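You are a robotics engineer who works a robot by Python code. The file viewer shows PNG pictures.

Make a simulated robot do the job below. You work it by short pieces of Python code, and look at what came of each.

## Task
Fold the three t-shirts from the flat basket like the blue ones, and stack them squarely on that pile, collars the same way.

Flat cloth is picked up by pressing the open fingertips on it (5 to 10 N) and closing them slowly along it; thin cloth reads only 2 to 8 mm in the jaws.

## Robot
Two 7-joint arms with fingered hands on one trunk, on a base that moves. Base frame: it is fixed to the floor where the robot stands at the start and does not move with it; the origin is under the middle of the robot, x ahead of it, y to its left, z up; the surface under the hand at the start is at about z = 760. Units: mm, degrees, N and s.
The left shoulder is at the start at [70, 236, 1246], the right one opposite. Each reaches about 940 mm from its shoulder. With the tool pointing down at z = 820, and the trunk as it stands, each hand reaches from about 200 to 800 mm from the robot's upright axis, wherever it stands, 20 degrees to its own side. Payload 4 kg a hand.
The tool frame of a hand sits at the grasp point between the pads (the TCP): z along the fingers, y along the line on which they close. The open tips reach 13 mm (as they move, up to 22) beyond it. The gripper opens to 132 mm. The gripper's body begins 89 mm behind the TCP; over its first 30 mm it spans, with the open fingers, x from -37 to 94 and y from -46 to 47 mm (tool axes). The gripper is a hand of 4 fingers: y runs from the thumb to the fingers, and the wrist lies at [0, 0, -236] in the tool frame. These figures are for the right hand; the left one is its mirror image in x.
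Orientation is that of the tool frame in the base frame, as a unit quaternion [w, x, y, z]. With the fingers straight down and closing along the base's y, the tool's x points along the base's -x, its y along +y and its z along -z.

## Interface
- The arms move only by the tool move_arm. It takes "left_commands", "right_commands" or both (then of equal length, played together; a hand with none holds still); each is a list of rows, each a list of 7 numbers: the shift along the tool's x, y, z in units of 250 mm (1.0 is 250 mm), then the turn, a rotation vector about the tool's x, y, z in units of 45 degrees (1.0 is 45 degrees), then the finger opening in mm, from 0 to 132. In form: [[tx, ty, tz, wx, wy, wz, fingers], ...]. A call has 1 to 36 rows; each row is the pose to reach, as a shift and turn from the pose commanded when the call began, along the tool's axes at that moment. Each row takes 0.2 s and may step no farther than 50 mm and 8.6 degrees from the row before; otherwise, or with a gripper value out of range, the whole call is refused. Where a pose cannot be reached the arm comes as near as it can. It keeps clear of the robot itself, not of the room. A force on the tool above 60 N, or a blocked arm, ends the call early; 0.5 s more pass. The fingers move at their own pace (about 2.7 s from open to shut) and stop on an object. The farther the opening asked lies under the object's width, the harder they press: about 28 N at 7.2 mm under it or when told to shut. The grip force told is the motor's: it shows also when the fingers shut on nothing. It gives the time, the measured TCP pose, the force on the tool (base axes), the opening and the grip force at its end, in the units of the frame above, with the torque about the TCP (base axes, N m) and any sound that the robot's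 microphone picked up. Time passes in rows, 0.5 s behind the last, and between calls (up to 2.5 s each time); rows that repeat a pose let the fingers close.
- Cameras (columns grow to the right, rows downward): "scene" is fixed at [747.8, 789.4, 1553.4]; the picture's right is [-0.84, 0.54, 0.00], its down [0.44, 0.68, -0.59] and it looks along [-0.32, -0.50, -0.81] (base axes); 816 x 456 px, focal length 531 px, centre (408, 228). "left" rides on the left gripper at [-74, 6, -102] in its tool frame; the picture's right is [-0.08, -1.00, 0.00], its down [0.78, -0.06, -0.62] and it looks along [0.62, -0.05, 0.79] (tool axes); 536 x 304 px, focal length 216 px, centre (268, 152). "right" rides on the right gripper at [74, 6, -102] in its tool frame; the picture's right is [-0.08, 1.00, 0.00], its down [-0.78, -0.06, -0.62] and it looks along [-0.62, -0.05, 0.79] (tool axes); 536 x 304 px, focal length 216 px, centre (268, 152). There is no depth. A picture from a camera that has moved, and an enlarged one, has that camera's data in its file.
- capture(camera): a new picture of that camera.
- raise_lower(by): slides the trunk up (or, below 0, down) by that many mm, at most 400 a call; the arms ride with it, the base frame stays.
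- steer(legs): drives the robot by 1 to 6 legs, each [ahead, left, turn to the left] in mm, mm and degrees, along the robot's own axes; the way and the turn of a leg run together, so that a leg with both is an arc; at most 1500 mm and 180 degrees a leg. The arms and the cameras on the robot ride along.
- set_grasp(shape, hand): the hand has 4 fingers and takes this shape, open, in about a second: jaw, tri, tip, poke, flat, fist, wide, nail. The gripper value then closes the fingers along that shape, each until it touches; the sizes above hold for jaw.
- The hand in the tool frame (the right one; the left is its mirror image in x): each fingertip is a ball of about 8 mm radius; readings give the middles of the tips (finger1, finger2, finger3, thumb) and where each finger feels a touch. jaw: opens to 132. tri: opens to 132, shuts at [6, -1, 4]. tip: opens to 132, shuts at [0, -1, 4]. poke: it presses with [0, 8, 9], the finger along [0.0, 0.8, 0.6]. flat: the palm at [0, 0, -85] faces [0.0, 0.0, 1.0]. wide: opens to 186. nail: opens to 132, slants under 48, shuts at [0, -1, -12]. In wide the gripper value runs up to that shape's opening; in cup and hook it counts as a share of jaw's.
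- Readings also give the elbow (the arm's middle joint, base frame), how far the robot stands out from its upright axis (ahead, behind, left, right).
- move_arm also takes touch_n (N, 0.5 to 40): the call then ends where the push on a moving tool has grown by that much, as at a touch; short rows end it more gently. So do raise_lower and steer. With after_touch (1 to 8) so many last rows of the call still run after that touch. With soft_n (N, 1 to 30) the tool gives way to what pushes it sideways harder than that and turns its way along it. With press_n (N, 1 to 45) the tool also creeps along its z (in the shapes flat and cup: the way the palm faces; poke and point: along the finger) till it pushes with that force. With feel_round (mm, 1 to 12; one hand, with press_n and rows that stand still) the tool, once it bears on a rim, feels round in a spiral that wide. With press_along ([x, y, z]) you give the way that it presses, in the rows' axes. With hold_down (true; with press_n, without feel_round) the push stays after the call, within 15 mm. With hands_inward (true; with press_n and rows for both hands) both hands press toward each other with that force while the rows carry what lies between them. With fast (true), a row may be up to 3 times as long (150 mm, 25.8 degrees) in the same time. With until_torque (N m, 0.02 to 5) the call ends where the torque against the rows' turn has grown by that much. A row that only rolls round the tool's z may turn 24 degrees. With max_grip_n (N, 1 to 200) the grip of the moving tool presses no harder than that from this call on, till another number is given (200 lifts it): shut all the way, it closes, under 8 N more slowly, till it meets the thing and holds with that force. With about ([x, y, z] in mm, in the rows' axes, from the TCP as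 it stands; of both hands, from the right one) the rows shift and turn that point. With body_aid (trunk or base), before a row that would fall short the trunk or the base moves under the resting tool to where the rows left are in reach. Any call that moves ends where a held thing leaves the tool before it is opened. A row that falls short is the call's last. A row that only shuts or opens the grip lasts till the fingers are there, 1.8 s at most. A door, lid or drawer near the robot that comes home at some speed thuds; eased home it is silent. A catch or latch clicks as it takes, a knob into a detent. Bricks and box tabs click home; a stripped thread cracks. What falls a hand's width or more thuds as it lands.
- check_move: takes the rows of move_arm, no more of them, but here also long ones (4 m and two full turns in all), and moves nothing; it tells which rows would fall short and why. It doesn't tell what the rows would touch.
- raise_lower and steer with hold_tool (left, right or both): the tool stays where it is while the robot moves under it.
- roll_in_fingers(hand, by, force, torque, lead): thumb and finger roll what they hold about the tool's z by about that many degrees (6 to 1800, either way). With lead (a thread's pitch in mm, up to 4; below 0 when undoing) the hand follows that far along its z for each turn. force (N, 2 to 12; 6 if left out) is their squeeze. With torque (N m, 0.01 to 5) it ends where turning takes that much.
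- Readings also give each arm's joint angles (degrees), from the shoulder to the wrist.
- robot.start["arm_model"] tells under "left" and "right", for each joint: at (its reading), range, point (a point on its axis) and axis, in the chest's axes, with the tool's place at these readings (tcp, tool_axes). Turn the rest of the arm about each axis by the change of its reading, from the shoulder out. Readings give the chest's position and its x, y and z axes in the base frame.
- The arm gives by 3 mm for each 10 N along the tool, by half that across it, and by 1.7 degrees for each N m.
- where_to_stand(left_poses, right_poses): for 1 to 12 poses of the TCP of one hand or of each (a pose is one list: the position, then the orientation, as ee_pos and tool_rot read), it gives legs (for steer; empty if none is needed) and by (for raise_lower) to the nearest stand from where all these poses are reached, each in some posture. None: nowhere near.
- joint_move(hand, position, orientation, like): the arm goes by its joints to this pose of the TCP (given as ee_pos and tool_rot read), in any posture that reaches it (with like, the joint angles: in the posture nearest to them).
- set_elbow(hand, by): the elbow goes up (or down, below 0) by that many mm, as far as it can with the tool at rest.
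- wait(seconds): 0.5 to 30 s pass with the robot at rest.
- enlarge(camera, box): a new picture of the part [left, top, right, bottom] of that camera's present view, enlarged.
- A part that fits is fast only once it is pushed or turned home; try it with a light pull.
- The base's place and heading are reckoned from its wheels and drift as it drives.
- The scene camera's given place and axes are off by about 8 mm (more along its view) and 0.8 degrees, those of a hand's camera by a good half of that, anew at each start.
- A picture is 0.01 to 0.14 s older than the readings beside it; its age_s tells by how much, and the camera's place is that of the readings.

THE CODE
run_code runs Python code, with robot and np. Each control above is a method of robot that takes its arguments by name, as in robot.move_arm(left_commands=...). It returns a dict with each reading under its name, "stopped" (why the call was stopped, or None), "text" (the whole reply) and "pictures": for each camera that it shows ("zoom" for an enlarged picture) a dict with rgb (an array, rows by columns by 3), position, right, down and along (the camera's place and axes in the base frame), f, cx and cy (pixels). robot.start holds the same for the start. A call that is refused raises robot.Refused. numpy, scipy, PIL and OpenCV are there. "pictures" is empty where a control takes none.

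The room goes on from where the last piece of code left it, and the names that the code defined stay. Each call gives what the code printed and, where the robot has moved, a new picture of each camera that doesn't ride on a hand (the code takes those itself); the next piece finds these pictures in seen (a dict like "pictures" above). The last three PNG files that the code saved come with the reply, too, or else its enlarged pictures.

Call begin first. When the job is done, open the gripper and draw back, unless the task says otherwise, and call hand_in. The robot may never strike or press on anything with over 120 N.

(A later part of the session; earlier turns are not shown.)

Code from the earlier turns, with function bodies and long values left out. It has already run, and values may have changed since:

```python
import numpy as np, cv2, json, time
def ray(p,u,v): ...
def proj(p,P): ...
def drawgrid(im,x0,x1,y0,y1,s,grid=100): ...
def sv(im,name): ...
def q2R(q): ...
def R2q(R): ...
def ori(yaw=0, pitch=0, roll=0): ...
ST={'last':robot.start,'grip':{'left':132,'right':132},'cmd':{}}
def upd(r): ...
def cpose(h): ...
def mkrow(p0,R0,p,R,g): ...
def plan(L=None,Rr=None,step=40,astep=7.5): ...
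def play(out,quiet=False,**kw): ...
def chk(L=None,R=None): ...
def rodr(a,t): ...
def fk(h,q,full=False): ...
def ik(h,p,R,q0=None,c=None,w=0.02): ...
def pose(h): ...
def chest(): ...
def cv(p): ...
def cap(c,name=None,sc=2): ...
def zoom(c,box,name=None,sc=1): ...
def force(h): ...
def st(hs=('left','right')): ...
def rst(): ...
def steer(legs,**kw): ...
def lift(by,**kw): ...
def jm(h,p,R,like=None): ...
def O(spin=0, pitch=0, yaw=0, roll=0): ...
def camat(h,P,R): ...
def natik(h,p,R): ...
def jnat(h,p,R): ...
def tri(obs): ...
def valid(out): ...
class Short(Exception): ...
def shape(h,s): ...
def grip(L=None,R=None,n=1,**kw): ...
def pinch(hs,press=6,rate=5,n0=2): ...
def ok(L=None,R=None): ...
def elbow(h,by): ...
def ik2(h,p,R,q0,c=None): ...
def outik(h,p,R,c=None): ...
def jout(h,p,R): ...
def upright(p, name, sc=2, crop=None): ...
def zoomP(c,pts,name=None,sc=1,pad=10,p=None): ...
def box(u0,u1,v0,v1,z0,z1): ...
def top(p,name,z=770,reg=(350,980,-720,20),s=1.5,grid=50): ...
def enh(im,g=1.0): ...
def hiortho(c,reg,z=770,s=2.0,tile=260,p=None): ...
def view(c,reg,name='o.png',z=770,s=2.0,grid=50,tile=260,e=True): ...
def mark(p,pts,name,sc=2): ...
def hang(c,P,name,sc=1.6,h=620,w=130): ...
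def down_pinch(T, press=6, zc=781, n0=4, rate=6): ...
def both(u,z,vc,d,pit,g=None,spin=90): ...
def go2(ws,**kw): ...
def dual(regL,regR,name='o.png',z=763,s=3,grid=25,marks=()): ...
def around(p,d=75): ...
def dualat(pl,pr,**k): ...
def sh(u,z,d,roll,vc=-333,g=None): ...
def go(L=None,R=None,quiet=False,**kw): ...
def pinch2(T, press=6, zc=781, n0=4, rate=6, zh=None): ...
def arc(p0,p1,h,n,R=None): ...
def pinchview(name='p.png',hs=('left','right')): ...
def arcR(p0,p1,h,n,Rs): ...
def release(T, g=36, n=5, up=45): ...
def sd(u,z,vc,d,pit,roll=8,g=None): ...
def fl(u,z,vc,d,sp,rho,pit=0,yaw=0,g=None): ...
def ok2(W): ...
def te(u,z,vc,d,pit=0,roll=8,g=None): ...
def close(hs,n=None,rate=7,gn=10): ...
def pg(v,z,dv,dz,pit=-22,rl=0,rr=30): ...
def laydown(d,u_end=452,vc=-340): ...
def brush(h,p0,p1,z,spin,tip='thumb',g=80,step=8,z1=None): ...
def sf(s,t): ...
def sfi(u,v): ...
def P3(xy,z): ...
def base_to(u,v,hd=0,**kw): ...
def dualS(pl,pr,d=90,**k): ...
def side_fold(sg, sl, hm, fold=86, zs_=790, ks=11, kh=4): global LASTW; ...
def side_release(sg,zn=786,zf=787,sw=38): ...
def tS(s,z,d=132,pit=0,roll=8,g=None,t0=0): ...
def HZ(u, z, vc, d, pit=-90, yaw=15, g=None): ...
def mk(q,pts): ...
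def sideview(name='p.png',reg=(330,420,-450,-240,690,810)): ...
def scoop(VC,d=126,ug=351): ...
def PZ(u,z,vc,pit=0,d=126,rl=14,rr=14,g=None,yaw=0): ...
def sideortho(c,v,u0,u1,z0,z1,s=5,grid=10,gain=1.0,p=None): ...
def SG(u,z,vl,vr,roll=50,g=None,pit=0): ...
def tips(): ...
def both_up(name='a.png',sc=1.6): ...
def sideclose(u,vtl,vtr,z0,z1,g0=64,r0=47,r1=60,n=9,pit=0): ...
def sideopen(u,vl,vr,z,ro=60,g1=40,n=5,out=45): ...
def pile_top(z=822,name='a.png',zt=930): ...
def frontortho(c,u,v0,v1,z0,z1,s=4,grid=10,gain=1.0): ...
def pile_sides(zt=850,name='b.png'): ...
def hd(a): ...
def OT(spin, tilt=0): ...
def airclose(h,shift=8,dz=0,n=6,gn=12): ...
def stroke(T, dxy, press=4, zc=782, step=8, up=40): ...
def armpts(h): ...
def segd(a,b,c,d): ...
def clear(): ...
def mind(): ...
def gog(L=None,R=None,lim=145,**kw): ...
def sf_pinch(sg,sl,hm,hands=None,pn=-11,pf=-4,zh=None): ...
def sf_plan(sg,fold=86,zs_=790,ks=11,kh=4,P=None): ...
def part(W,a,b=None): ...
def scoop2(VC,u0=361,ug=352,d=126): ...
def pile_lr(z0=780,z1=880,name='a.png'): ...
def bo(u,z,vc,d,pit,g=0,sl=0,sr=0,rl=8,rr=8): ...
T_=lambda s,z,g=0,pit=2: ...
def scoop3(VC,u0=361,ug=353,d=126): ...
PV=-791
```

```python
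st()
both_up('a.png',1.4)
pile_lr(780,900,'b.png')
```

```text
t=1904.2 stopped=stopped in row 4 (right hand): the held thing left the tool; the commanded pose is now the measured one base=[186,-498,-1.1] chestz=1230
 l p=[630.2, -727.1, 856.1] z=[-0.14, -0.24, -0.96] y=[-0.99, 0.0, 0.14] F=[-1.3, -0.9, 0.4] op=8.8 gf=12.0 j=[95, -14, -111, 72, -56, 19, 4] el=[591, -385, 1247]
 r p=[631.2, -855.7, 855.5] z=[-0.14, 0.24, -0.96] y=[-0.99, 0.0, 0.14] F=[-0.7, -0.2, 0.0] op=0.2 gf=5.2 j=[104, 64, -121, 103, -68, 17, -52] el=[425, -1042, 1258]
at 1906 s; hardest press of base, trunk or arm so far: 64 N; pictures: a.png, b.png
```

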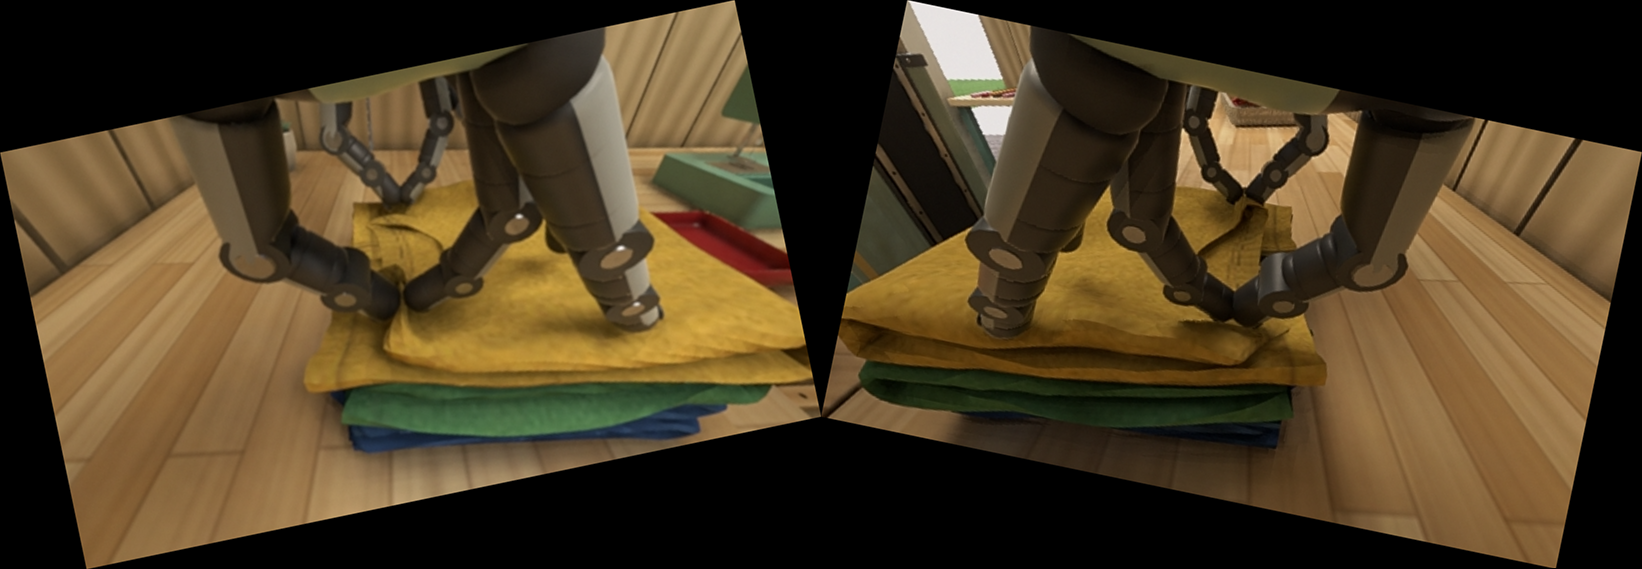

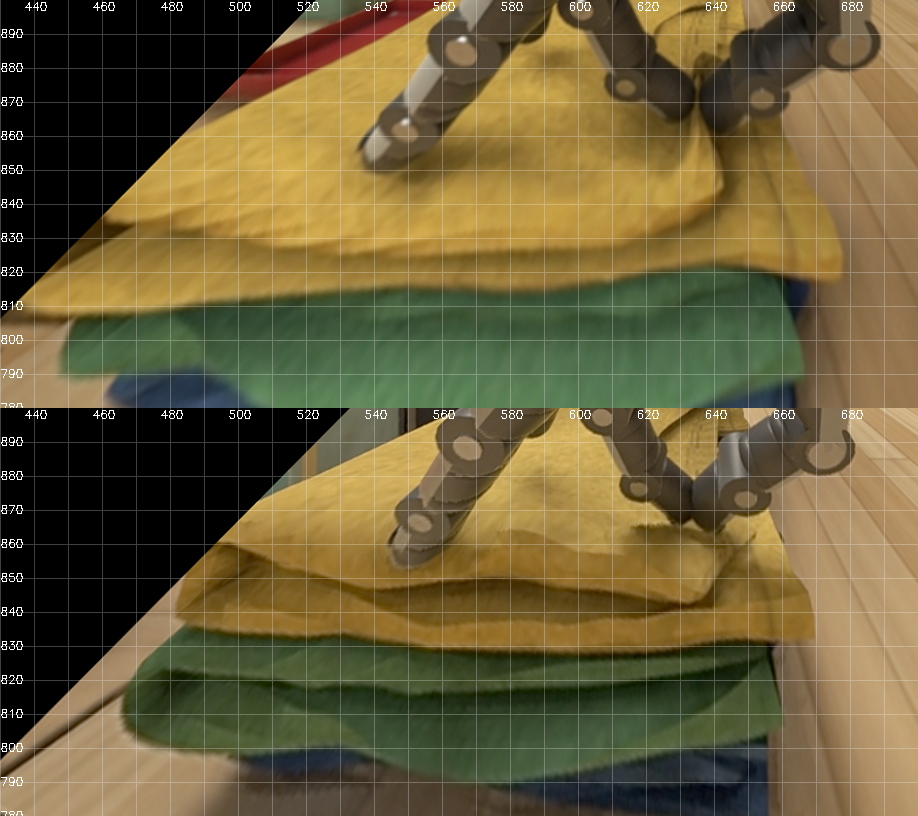

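```python
Rr_=lambda u,z,g,pit=8,v=-857: ([u,v,z],O(90,pit,0,roll=14),g)
go(R=[Rr_(630,872,10),Rr_(630,872,40),Rr_(630,872,40),Rr_(630,872,40)],step=12,check=False)
go(R=[Rr_(629,840,40)]*2,step=8); print(np.round(force('right'),1))
go(R=[Rr_(629,840,g) for g in (34,28,22,16,10,4,0,0,0,0)],check=False,max_grip_n=12); st()
try: go(R=[Rr_(631,858,0)],step=5)
except Short as e: print(e)
st()
both_up('a.png',1.4)
pile_lr(780,900,'b.png')
```

```text
[-0.1  0.3  0. ]
t=1911.9 stopped=None base=[186,-498,-1.1] chestz=1230
 l p=[629.7, -726.7, 856.1] z=[-0.14, -0.24, -0.96] y=[-0.99, 0.0, 0.14] F=[-0.5, 0.3, -0.6] op=8.8 gf=11.9 j=[95, -14, -111, 72, -56, 19, 4] el=[591, -385, 1247]
 r p=[630.4, -856.5, 839.0] z=[-0.13, 0.24, -0.96] y=[-0.99, 0.0, 0.14] F=[-0.3, 0.6, 0.2] op=10.0 gf=12.3 j=[101, 64, -121, 102, -67, 16, -53] el=[423, -1043, 1248]
t=1913.4 stopped=None base=[186,-498,-1.1] chestz=1230
 l p=[629.8, -726.7, 856.1] z=[-0.14, -0.24, -0.96] y=[-0.99, 0.0, 0.14] F=[-0.6, 0.2, -0.7] op=8.8 gf=12.5 j=[95, -14, -111, 72, -56, 19, 4] el=[591, -385, 1247]
 r p=[631.6, -856.0, 858.0] z=[-0.13, 0.24, -0.96] y=[-0.99, 0.0, 0.14] F=[-0.3, 0.6, 0.0] op=8.3 gf=12.1 j=[103, 65, -120, 104, -69, 17, -52] el=[422, -1044, 1257]
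at 1913 s; hardest press of base, trunk or arm so far: 64 N; pictures: scene, a.png, b.png
```

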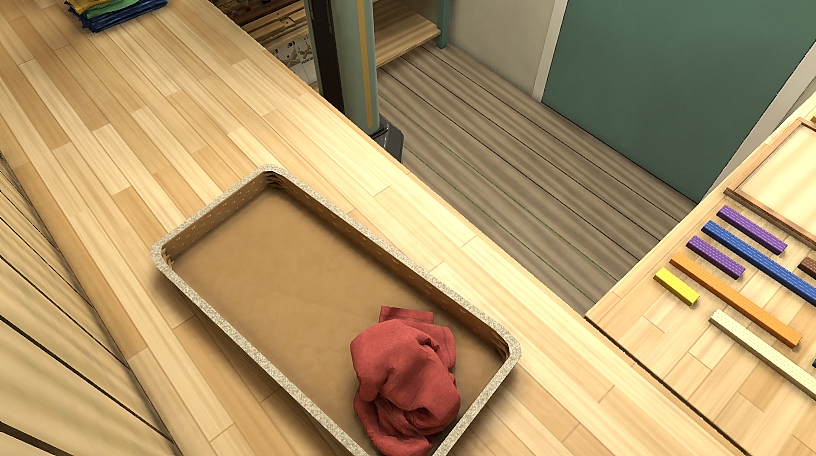

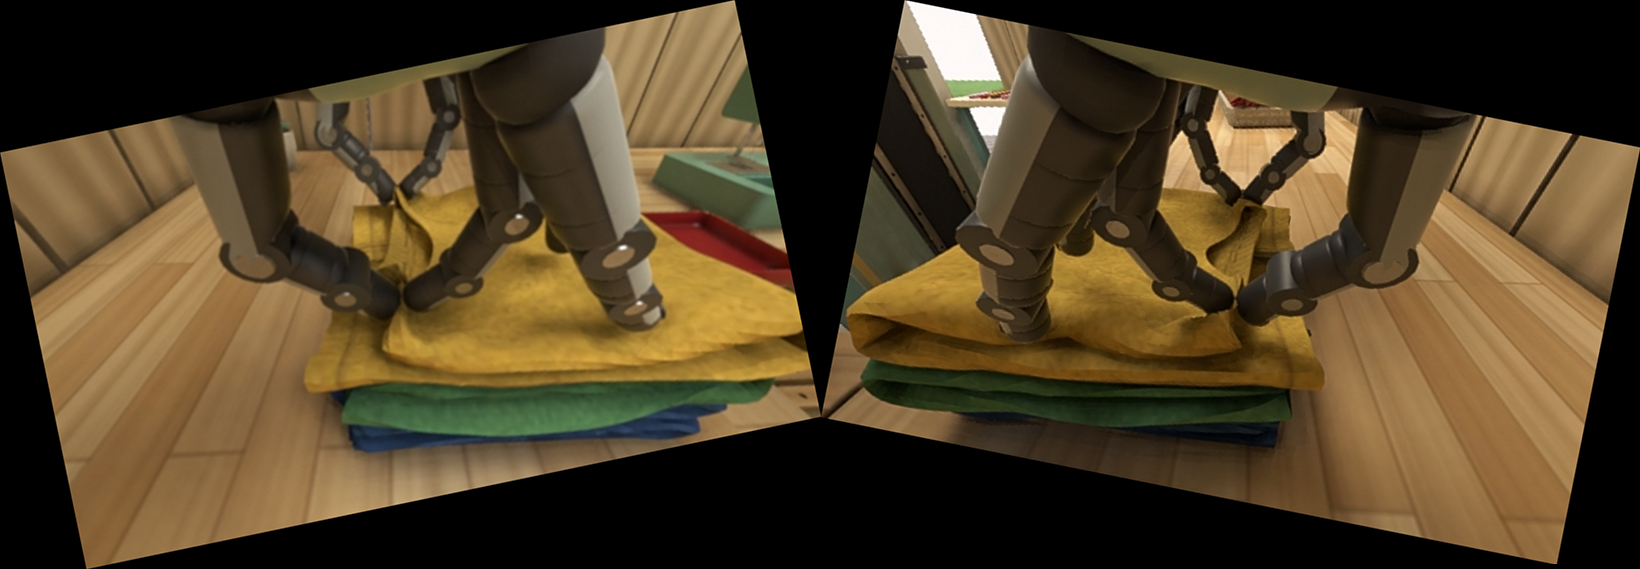

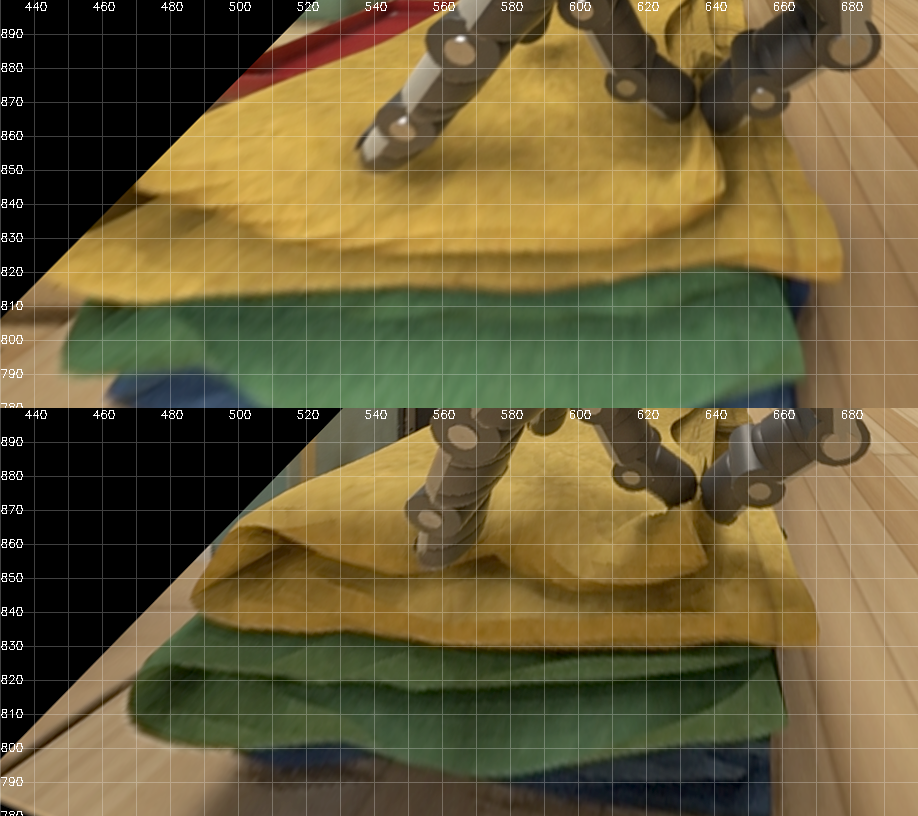

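```python
Z_=lambda u,z,g=0,pit=12: PZ(u,z,-792,pit,d=129,g=g)
go2([Z_(631,874),Z_(640,876),Z_(647,866),Z_(649,856)],step=4); st()
both_up('a.png',1.4)
pile_lr(780,900,'b.png')
```

```text
t=1917.4 stopped=None base=[186,-498,-1.1] chestz=1228
 l p=[648.7, -728.3, 857.3] z=[-0.2, -0.24, -0.95] y=[-0.98, -0.0, 0.2] F=[0.2, -0.2, 0.5] op=8.8 gf=12.2 j=[94, -16, -112, 64, -56, 26, -1] el=[587, -393, 1240]
 r p=[649.5, -855.3, 856.7] z=[-0.2, 0.24, -0.95] y=[-0.98, 0.0, 0.21] F=[-0.3, -0.1, -0.1] op=8.3 gf=12.1 j=[103, 58, -122, 95, -70, 23, -54] el=[453, -1022, 1259]
at 1918 s; hardest press of base, trunk or arm so far: 64 N; pictures: scene, a.png, b.png
```

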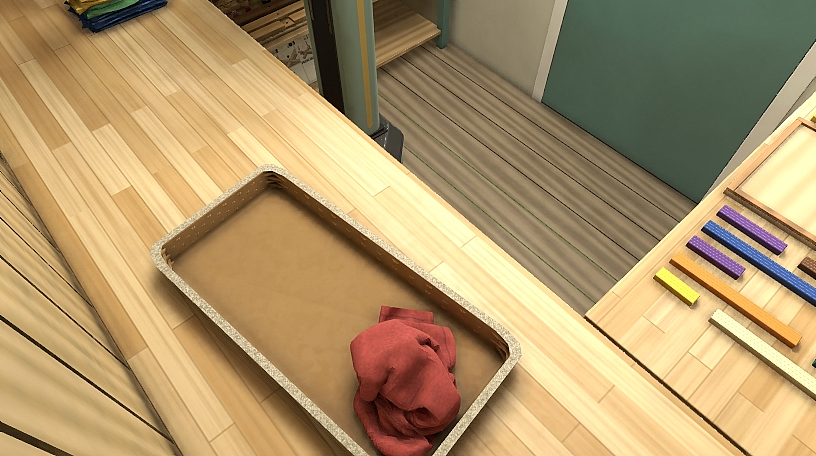

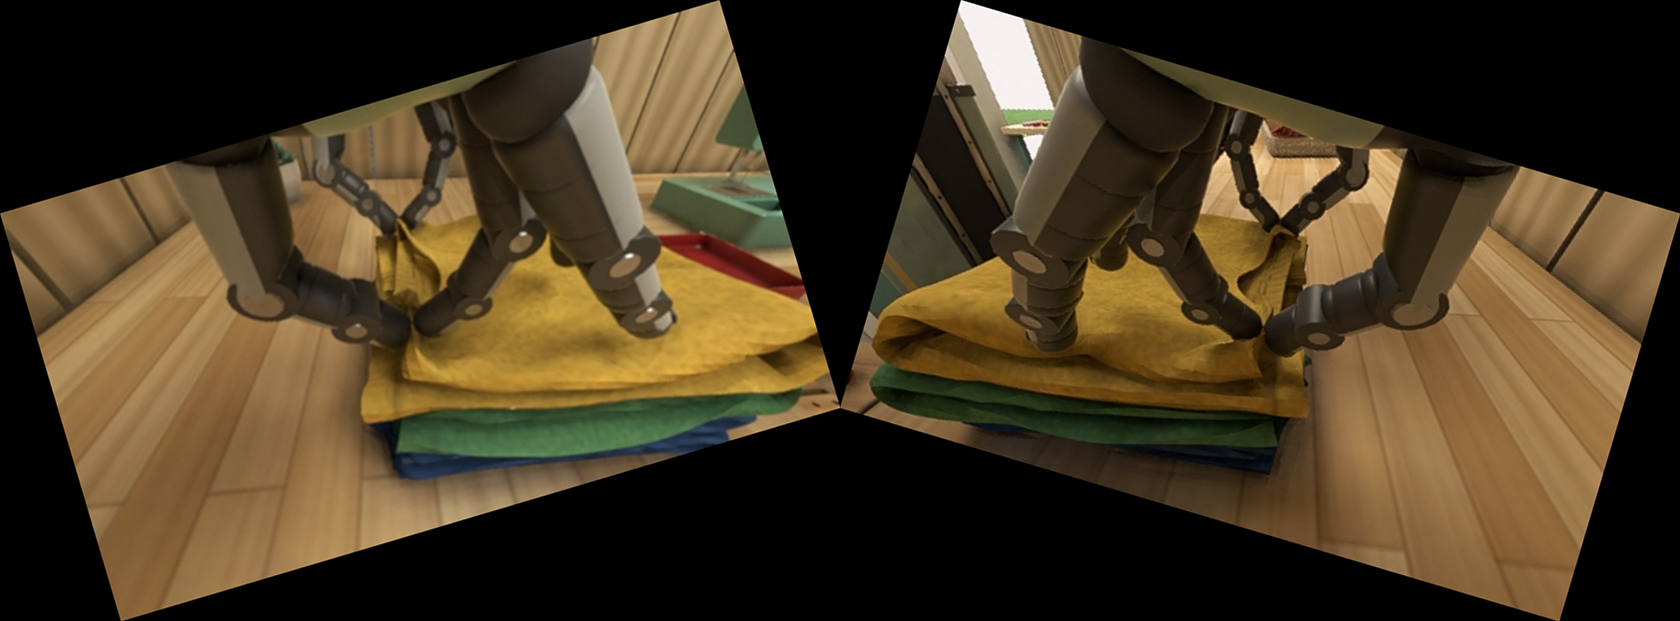

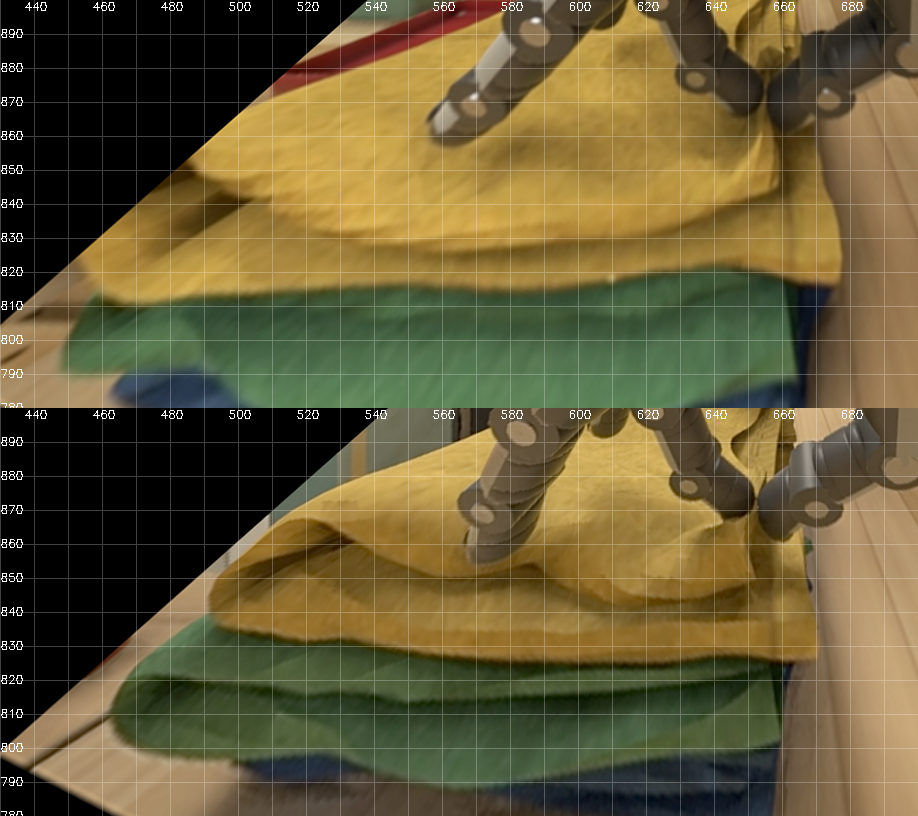

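```python
go2([Z_(651,856,10),Z_(655,856,18),Z_(661,857,26),Z_(670,858,32,10),Z_(680,859,34,8),Z_(690,860,34,6),Z_(696,880,34,4),Z_(692,915,34,0)],step=14)
go2([PZ(620,960,PV+30,0,d=300,g=100,rl=12,rr=12)],step=40)
base_to(130,-502)
pile_top(z=852,name='a.png',zt=970)
go(R=[([520,-830,1000],O(20,0,0,roll=10),132)],step=40)
pile_sides(zt=880,name='b.png')
```

```text
t=1928.3 stopped=None base=[136,-503,-0.9] chestz=1232
 l p=[560.2, -479.1, 1001.2] z=[0.0, -0.18, -0.98] y=[-0.77, -0.63, 0.11] F=[-0.5, 0.1, -0.5] op=80.0 gf=0.0 j=[111, 28, -99, 121, -71, 15, 47] el=[516, -140, 1344]
 r p=[505.9, -791.3, 968.7] z=[0.0, 0.0, -1.0] y=[0.01, 1.0, 0.0] F=[0.4, 0.4, 0.1] op=131.8 gf=0.1 j=[127, 61, -123, 138, -77, 12, 72] el=[361, -1034, 1335]
t=1933.2 stopped=None base=[136,-503,-0.9] chestz=1225
 l p=[569.3, -588.5, 816.4] z=[-0.0, -0.57, -0.82] y=[-1.0, 0.0, 0.0] F=[-1.3, -0.0, 0.1] op=132.0 gf=0.2 j=[83, 27, -110, 109, -36, -7, -14] el=[529, -145, 1174]
 r p=[570.0, -990.9, 811.8] z=[-0.0, 0.58, -0.82] y=[-1.0, 0.0, 0.0] F=[0.0, 0.0, 0.6] op=131.8 gf=0.1 j=[96, 73, -128, 75, -58, 45, -87] el=[319, -1067, 1220]
at 1933 s; hardest press of base, trunk or arm so far: 64 N; pictures: scene, a.png, b.png
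```

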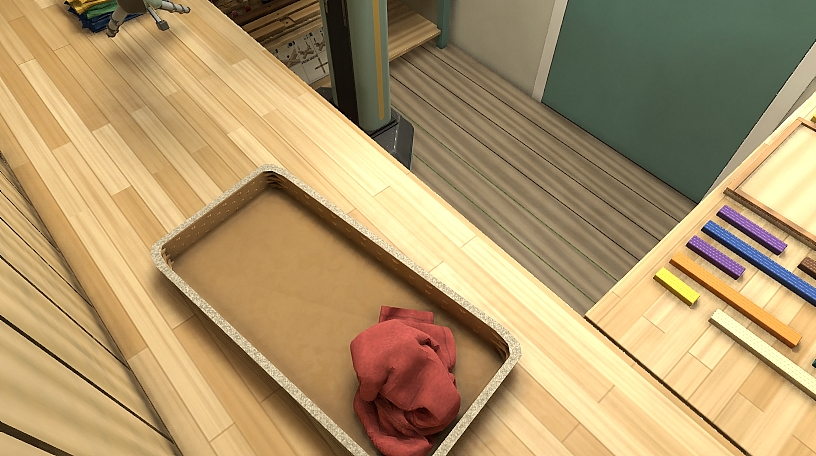

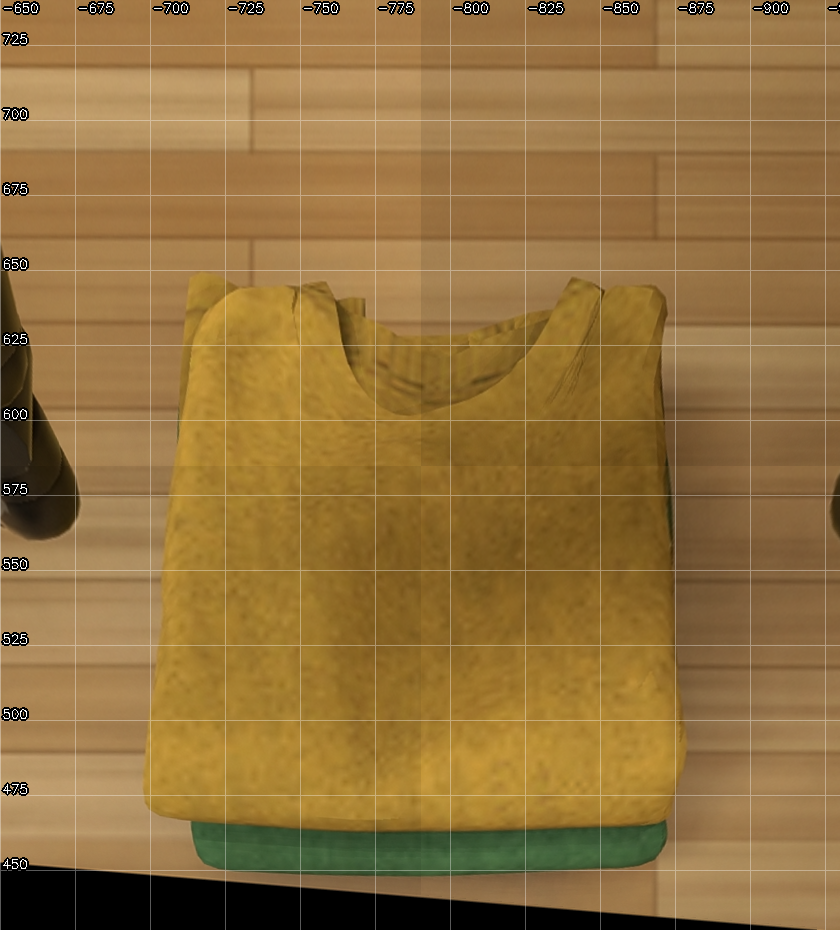

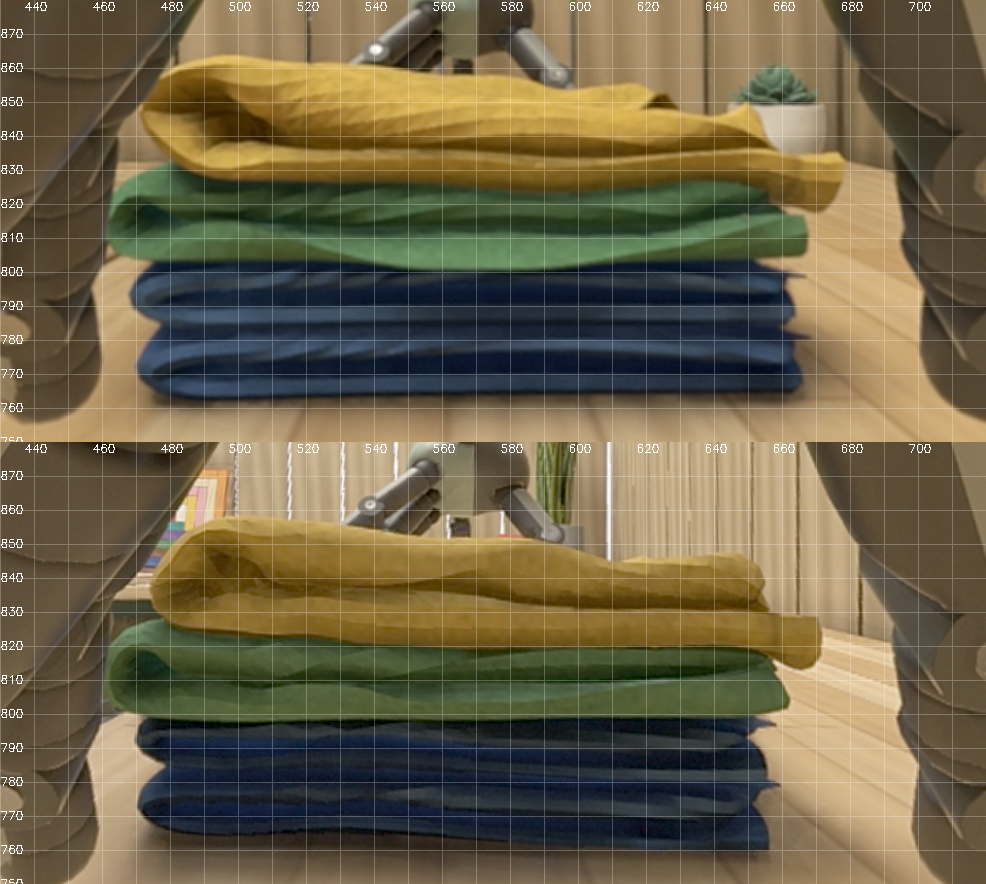

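```python
go(L=[([570,-570,880],O(90,0,0,roll=-30),100),([580,-400,980],O(90,0,0,roll=-10),100)],R=[([570,-990,920],O(90,0,0,roll=35),100),([570,-900,1010],O(90,0,0,roll=15),100)],step=40)
go(R=[([580,-680,1000],O(90,0,0,roll=10),100)],L=[([580,-320,1000],O(90,0,0,roll=-10),100)],step=45)
p=cap('scene')
def onz(p,u,v,z):
    d=ray(p,u,v); return np.round(p['position']+d*(z-p['position'][2])/d[2])
print(onz(p,585,315,760),onz(p,816,485,760),onz(p,695,205,760)); print(ST['last'].keys()); print({k:v for k,v in ST['last'].items() if 'stand' in k or 'out' in k})
view('scene',(500,900,280,660),'b.png',z=785,s=2.4,e=False)
```

```text
[376. 560. 760.] [345. 928. 760.] [ 31. 554. 760.]
dict_keys(['stopped', 'text', 'clock', 'left_ee_pos', 'left_tool_rot', 'left_force', 'left_ft_torque', 'left_opening', 'left_gripper_force', 'left_shape', 'left_fingertips', 'left_joint angles', 'left_elbow', 'right_ee_pos', 'right_tool_rot', 'right_force', 'right_ft_torque', 'right_opening', 'right_gripper_force', 'right_shape', 'right_fingertips', 'right_joint angles', 'right_elbow', "left joints allow a turn about the tool's z of", "right joints allow a turn about the tool's z of", 'trunk travel left (down, up)', 'robot x, y, heading', 'stands out', 'chest position', 'chest axes', 'hardest press of base, trunk or arm so far', 'stops so far', 'pictures'])
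{"left joints allow a turn about the tool's z of": [160.0, -180.0], "right joints allow a turn about the tool's z of": [180.0, -160.0], 'stands out': [529.0, 288.0, 563.0, 543.0]}
at 1938 s; hardest press of base, trunk or arm so far: 64 N; pictures: scene, b.png
```

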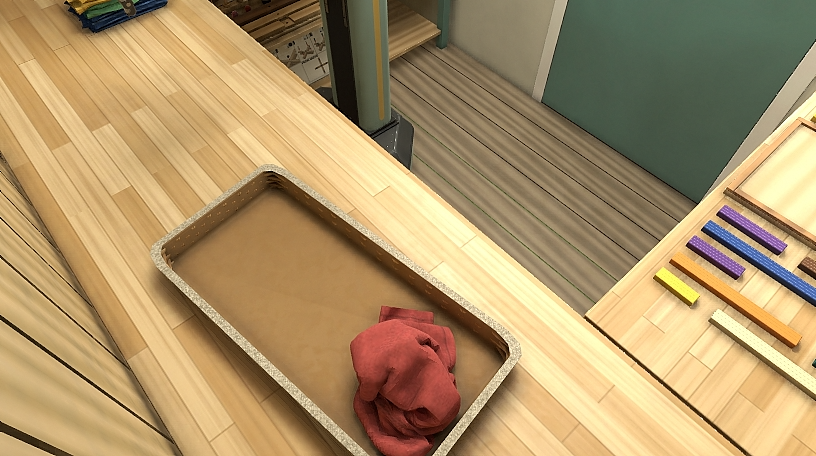

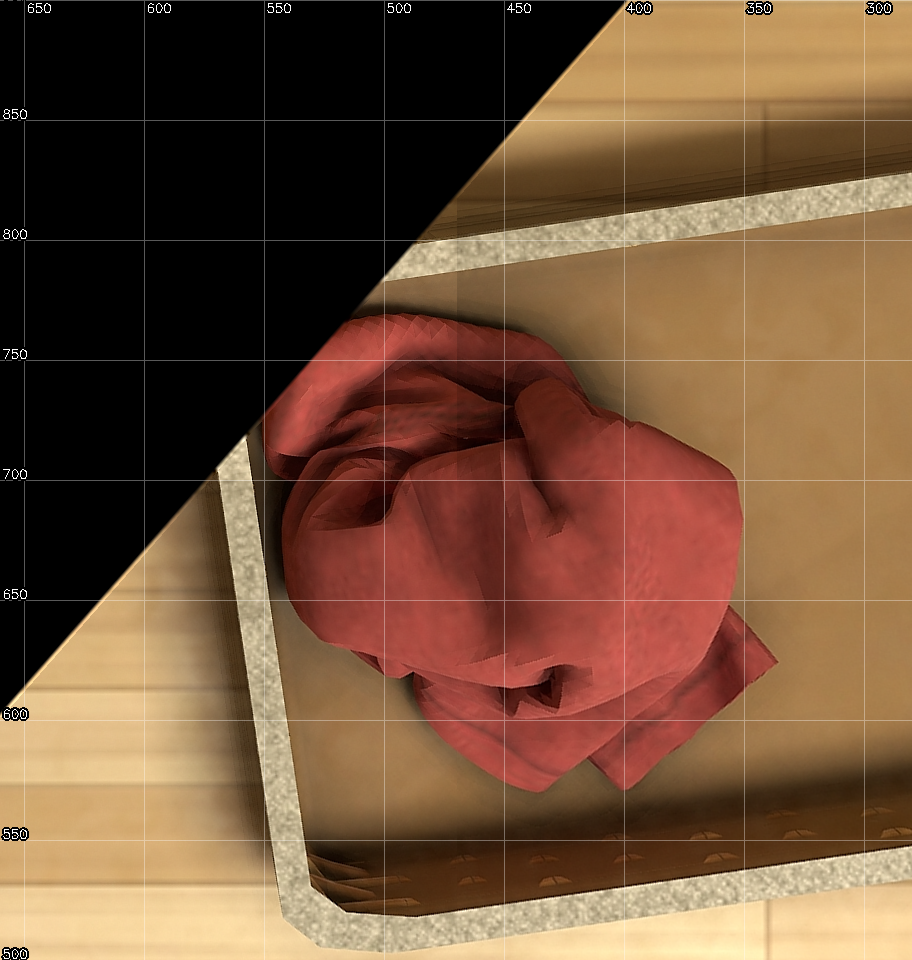

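```python
go2([PZ(600,1000,-502,0,d=360,g=60,rl=0,rr=0)],step=45)
base_to(130,150); st()
go(L=[([590,330,960],O(140,0),80),([600,330,920],O(200,-5),80)],step=40); st()
upright(cap('left'),'a.png',2)
view('left',(520,760,260,500),'b.png',z=768,s=3.5,grid=25,e=False)
```

```text
t=1943.0 stopped=None base=[130,132,-0.8] chestz=1224
 l p=[593.5, 319.4, 1001.3] z=[-0.0, 0.0, -1.0] y=[-1.0, -0.0, 0.0] F=[-0.3, 0.0, -0.5] op=60.3 gf=0.0 j=[126, 39, -119, 120, -72, 21, -12] el=[448, 559, 1381]
 r p=[597.1, -44.4, 997.1] z=[0.0, -0.0, -1.0] y=[-1.0, -0.0, -0.0] F=[-0.0, -0.3, 0.0] op=59.4 gf=0.1 j=[124, 35, -118, 117, -72, 21, -12] el=[449, -286, 1380]
t=1947.1 stopped=None base=[130,133,-0.8] chestz=1225
 l p=[600.4, 330.1, 920.3] z=[0.09, -0.0, -1.0] y=[0.34, -0.94, 0.03] F=[-1.4, -0.2, 0.4] op=78.8 gf=0.1 j=[111, 43, -116, 122, -72, 3, 97] el=[464, 581, 1311]
 r p=[598.4, -43.2, 997.8] z=[0.0, -0.0, -1.0] y=[-1.0, -0.0, -0.0] F=[0.3, -0.1, 0.3] op=59.4 gf=0.1 j=[124, 35, -118, 117, -72, 21, -12] el=[449, -286, 1380]
at 1947 s; hardest press of base, trunk or arm so far: 64 N; pictures: scene, a.png, b.png
```

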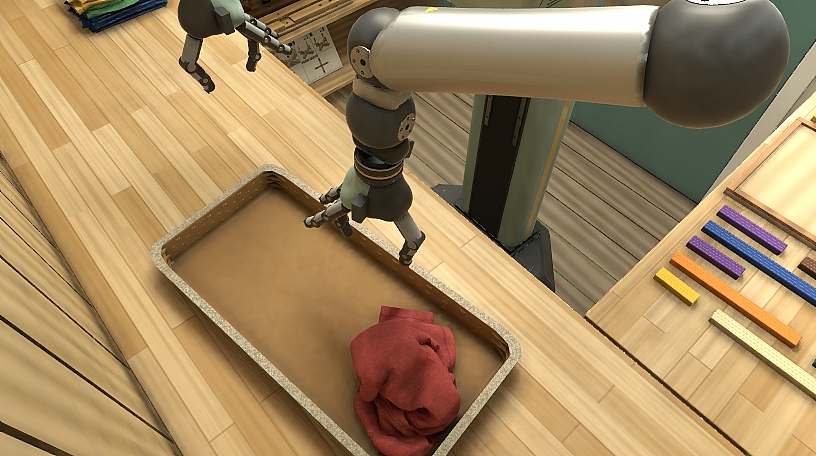

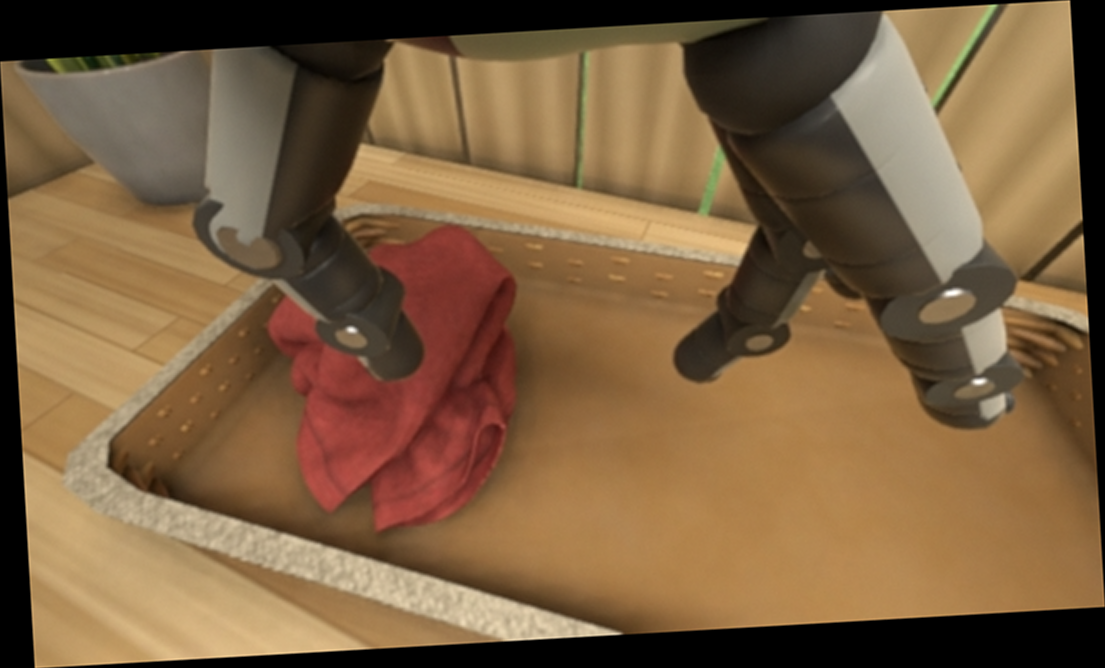

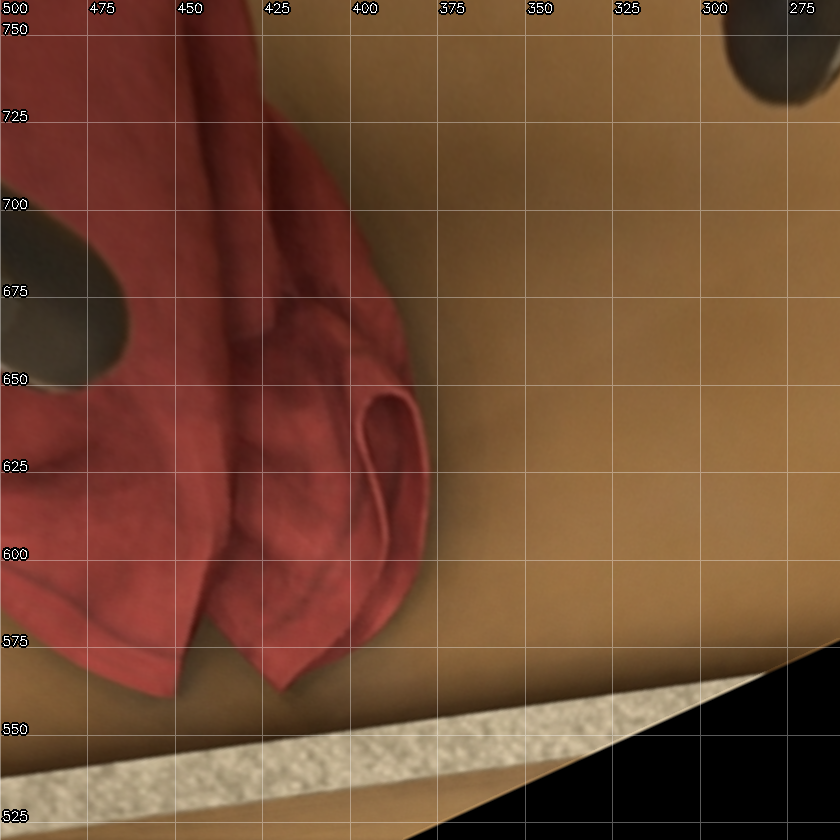

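```python
qa=upright(zoomP('left',box(550,680,360,450,765,820),pad=5),'a.png',1.5)
go(L=[([650,280,900],O(235,-5),80)],step=40); st()
qb=upright(zoomP('left',box(550,680,360,450,765,820),pad=5),'b.png',1.5)
```

```text
t=1948.6 stopped=None base=[130,132,-0.8] chestz=1225
 l p=[649.7, 280.3, 900.3] z=[0.08, 0.0, -1.0] y=[0.82, -0.57, 0.07] F=[0.5, -0.3, -0.1] op=78.8 gf=0.0 j=[105, 32, -112, 108, -72, 3, 130] el=[505, 523, 1298]
 r p=[598.2, -43.6, 997.8] z=[0.0, -0.0, -1.0] y=[-1.0, -0.0, -0.0] F=[-0.4, -0.4, 0.8] op=59.4 gf=0.0 j=[124, 35, -118, 117, -72, 21, -12] el=[449, -286, 1380]
at 1949 s; hardest press of base, trunk or arm so far: 64 N; pictures: scene, a.png, b.png
```

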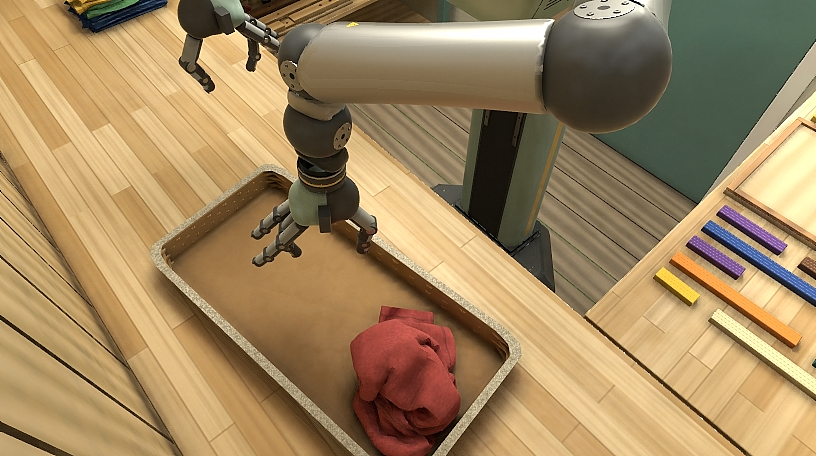

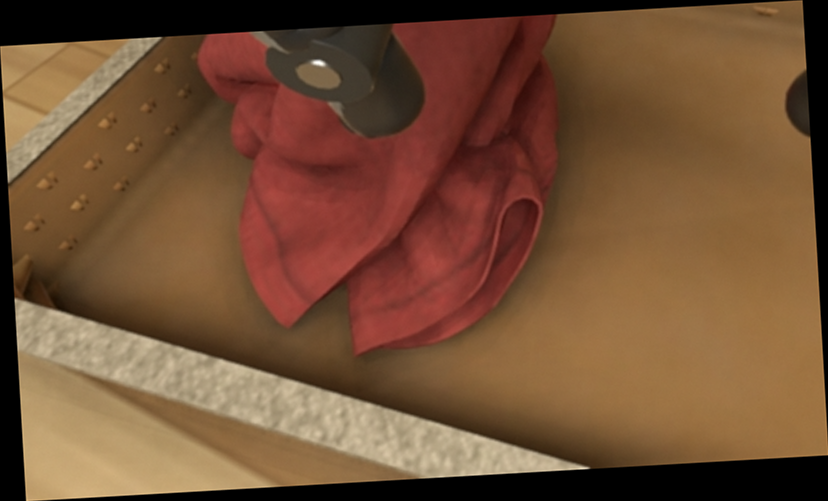

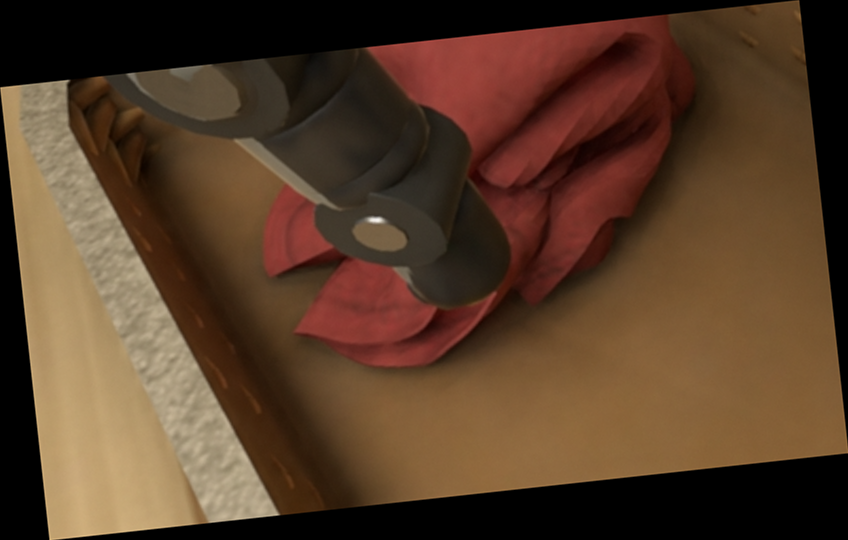

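```python
go(L=[([585,320,890],O(235,-5),100)],step=40)
qb=upright(zoomP('left',box(550,680,360,450,765,820),pad=5),'b.png',1.5)
```

```text
at 1950 s; hardest press of base, trunk or arm so far: 64 N; pictures: scene, b.png
```

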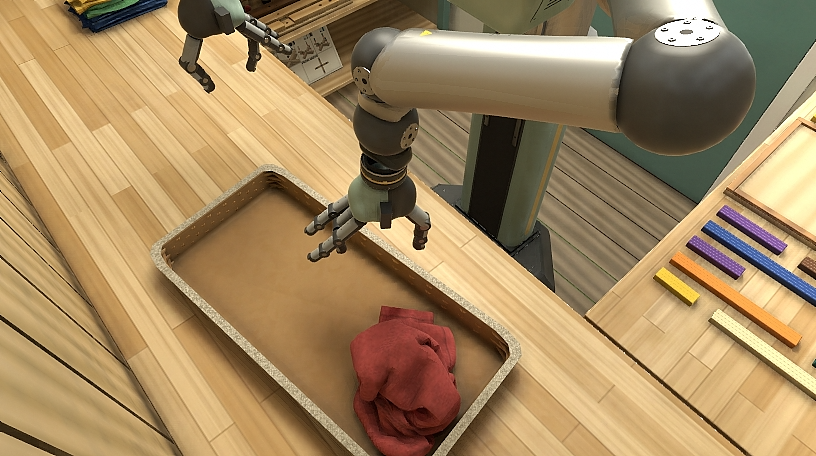

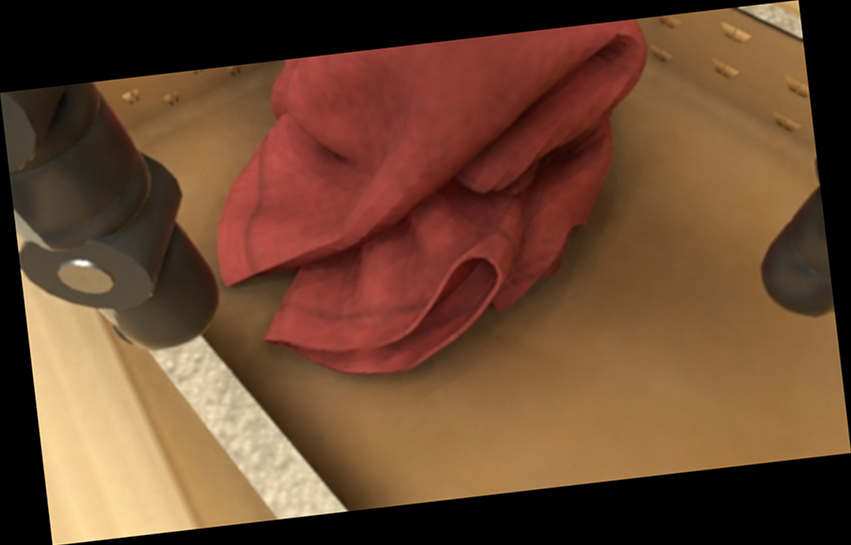

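```python
print('top',tri([(qa,527,198),(qb,482,258)]))
print('corner',tri([(qa,356,354),(qb,266,340)]))
print('hemcorner',tri([(qa,288,326),(qb,226,284)]))
print('upperlip',tri([(qa,488,275),(qb,413,328)]))
print('lowerlip',tri([(qa,497,305),(qb,425,362)]))
```

```text
top (array([618.52401945, 370.67074221, 821.20541211]), [[-1.9, 6.4], [5.4, -5.9]])
corner (array([560.38566838, 417.52125828, 771.8390946 ]), [[-1.6, 5.2], [3.8, -3.9]])
hemcorner (array([558.88320474, 447.83619372, 772.45882705]), [[-1.9, 5.3], [3.9, -3.9]])
upperlip (array([597.93834548, 379.28714157, 793.19960475]), [[-1.7, 6.5], [5.0, -5.6]])
lowerlip (array([598.21652621, 378.31807481, 771.33244537]), [[-0.1, 0.3], [0.2, -0.2]])
at 1950 s; hardest press of base, trunk or arm so far: 64 N; pictures: none, as the robot has not moved
```

```python
RL=O(230,0)
go(L=[([620,379,870],RL,54),([620,379,840],RL,54)],step=25)
qa=upright(cap('left'),'a.png',1.6)
go(L=[([620,379,803],RL,54)],step=10); st()
qb=upright(cap('left'),'b.png',1.6)
```

```text
t=1952.8 stopped=None base=[130,132,-0.8] chestz=1219
 l p=[619.7, 377.3, 802.4] z=[0.0, -0.0, -1.0] y=[0.77, -0.64, 0.0] F=[0.4, -0.4, -0.1] op=54.4 gf=0.1 j=[98, 44, -122, 107, -64, -1, 112] el=[477, 587, 1244]
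 r p=[598.6, -43.0, 997.8] z=[0.0, -0.0, -1.0] y=[-1.0, -0.0, -0.0] F=[0.2, 0.1, 0.7] op=59.4 gf=0.1 j=[124, 35, -117, 117, -72, 21, -12] el=[451, -283, 1379]
at 1953 s; hardest press of base, trunk or arm so far: 64 N; pictures: scene, a.png, b.png
```

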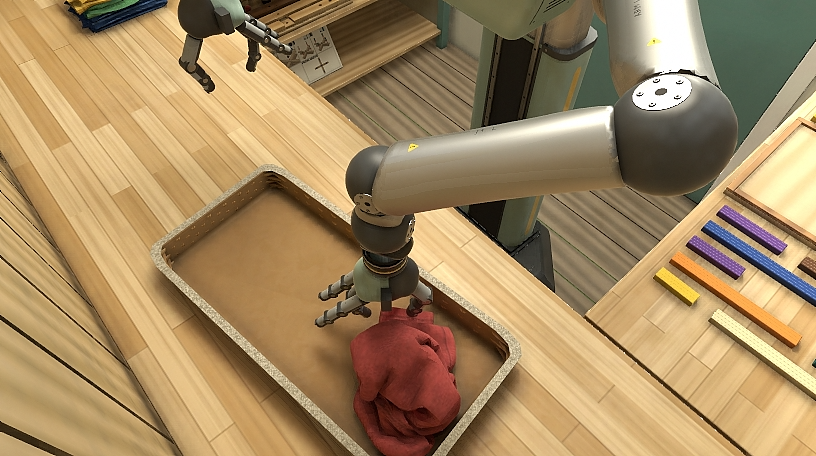

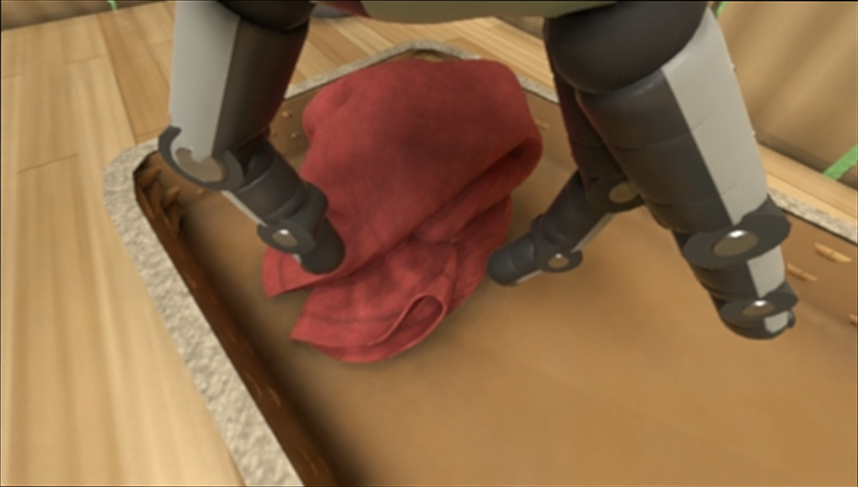

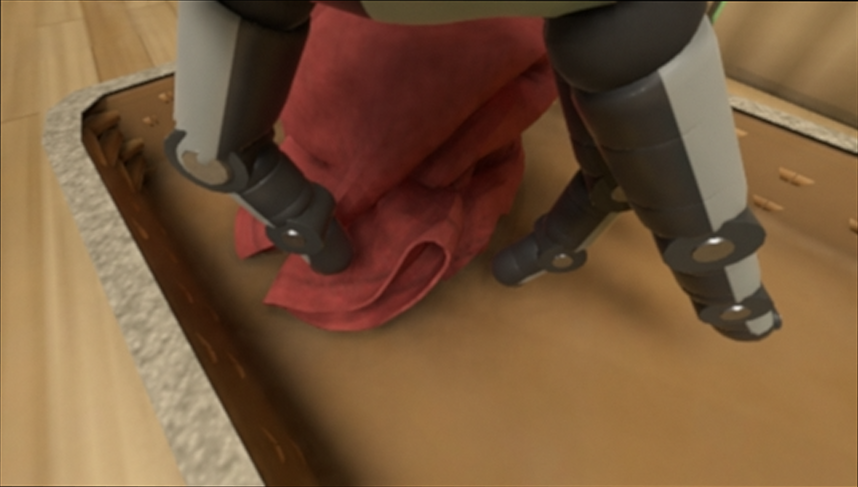

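```python
print('top',tri([(qa,428,293),(qb,430,241)])); print('corner',tri([(qa,291,337),(qb,264,301)]))
```

```text
top (array([623.67206239, 383.13093759, 803.22319082]), [[2.7, 0.1], [-3.2, -0.1]])
corner (array([559.6295157 , 422.83881272, 764.43725185]), [[0.6, -0.4], [-0.7, 0.5]])
at 1953 s; hardest press of base, trunk or arm so far: 64 N; pictures: none, as the robot has not moved
```

```python
go(L=[([628,390,803],RL,50),([628,390,790],RL,50)],step=8)
airclose('left',shift=0,dz=0,n=8,gn=15)
go(L=[([625,385,815],RL,0),([622,365,860],RL,0)],step=10); st()
upright(cap('left'),'a.png',1.6)
zoomP('scene',box(540,780,300,560,760,880),'b.png')
```

```text
left [628.5 388.4 790.3] 9.9 [-0.4  0.4  0.1]
t=1959.4 stopped=None base=[130,132,-0.8] chestz=1226
 l p=[620.9, 366.1, 859.7] z=[0.0, -0.0, -1.0] y=[0.77, -0.64, 0.0] F=[-0.6, 0.4, -0.4] op=9.6 gf=15.5 j=[103, 44, -118, 110, -69, 2, 115] el=[476, 585, 1272]
 r p=[598.3, -43.3, 997.8] z=[0.0, -0.0, -1.0] y=[-1.0, -0.0, -0.0] F=[0.3, -0.8, -1.0] op=59.4 gf=0.2 j=[124, 35, -118, 117, -72, 20, -12] el=[453, -287, 1380]
at 1960 s; hardest press of base, trunk or arm so far: 64 N; pictures: scene, a.png, b.png
```

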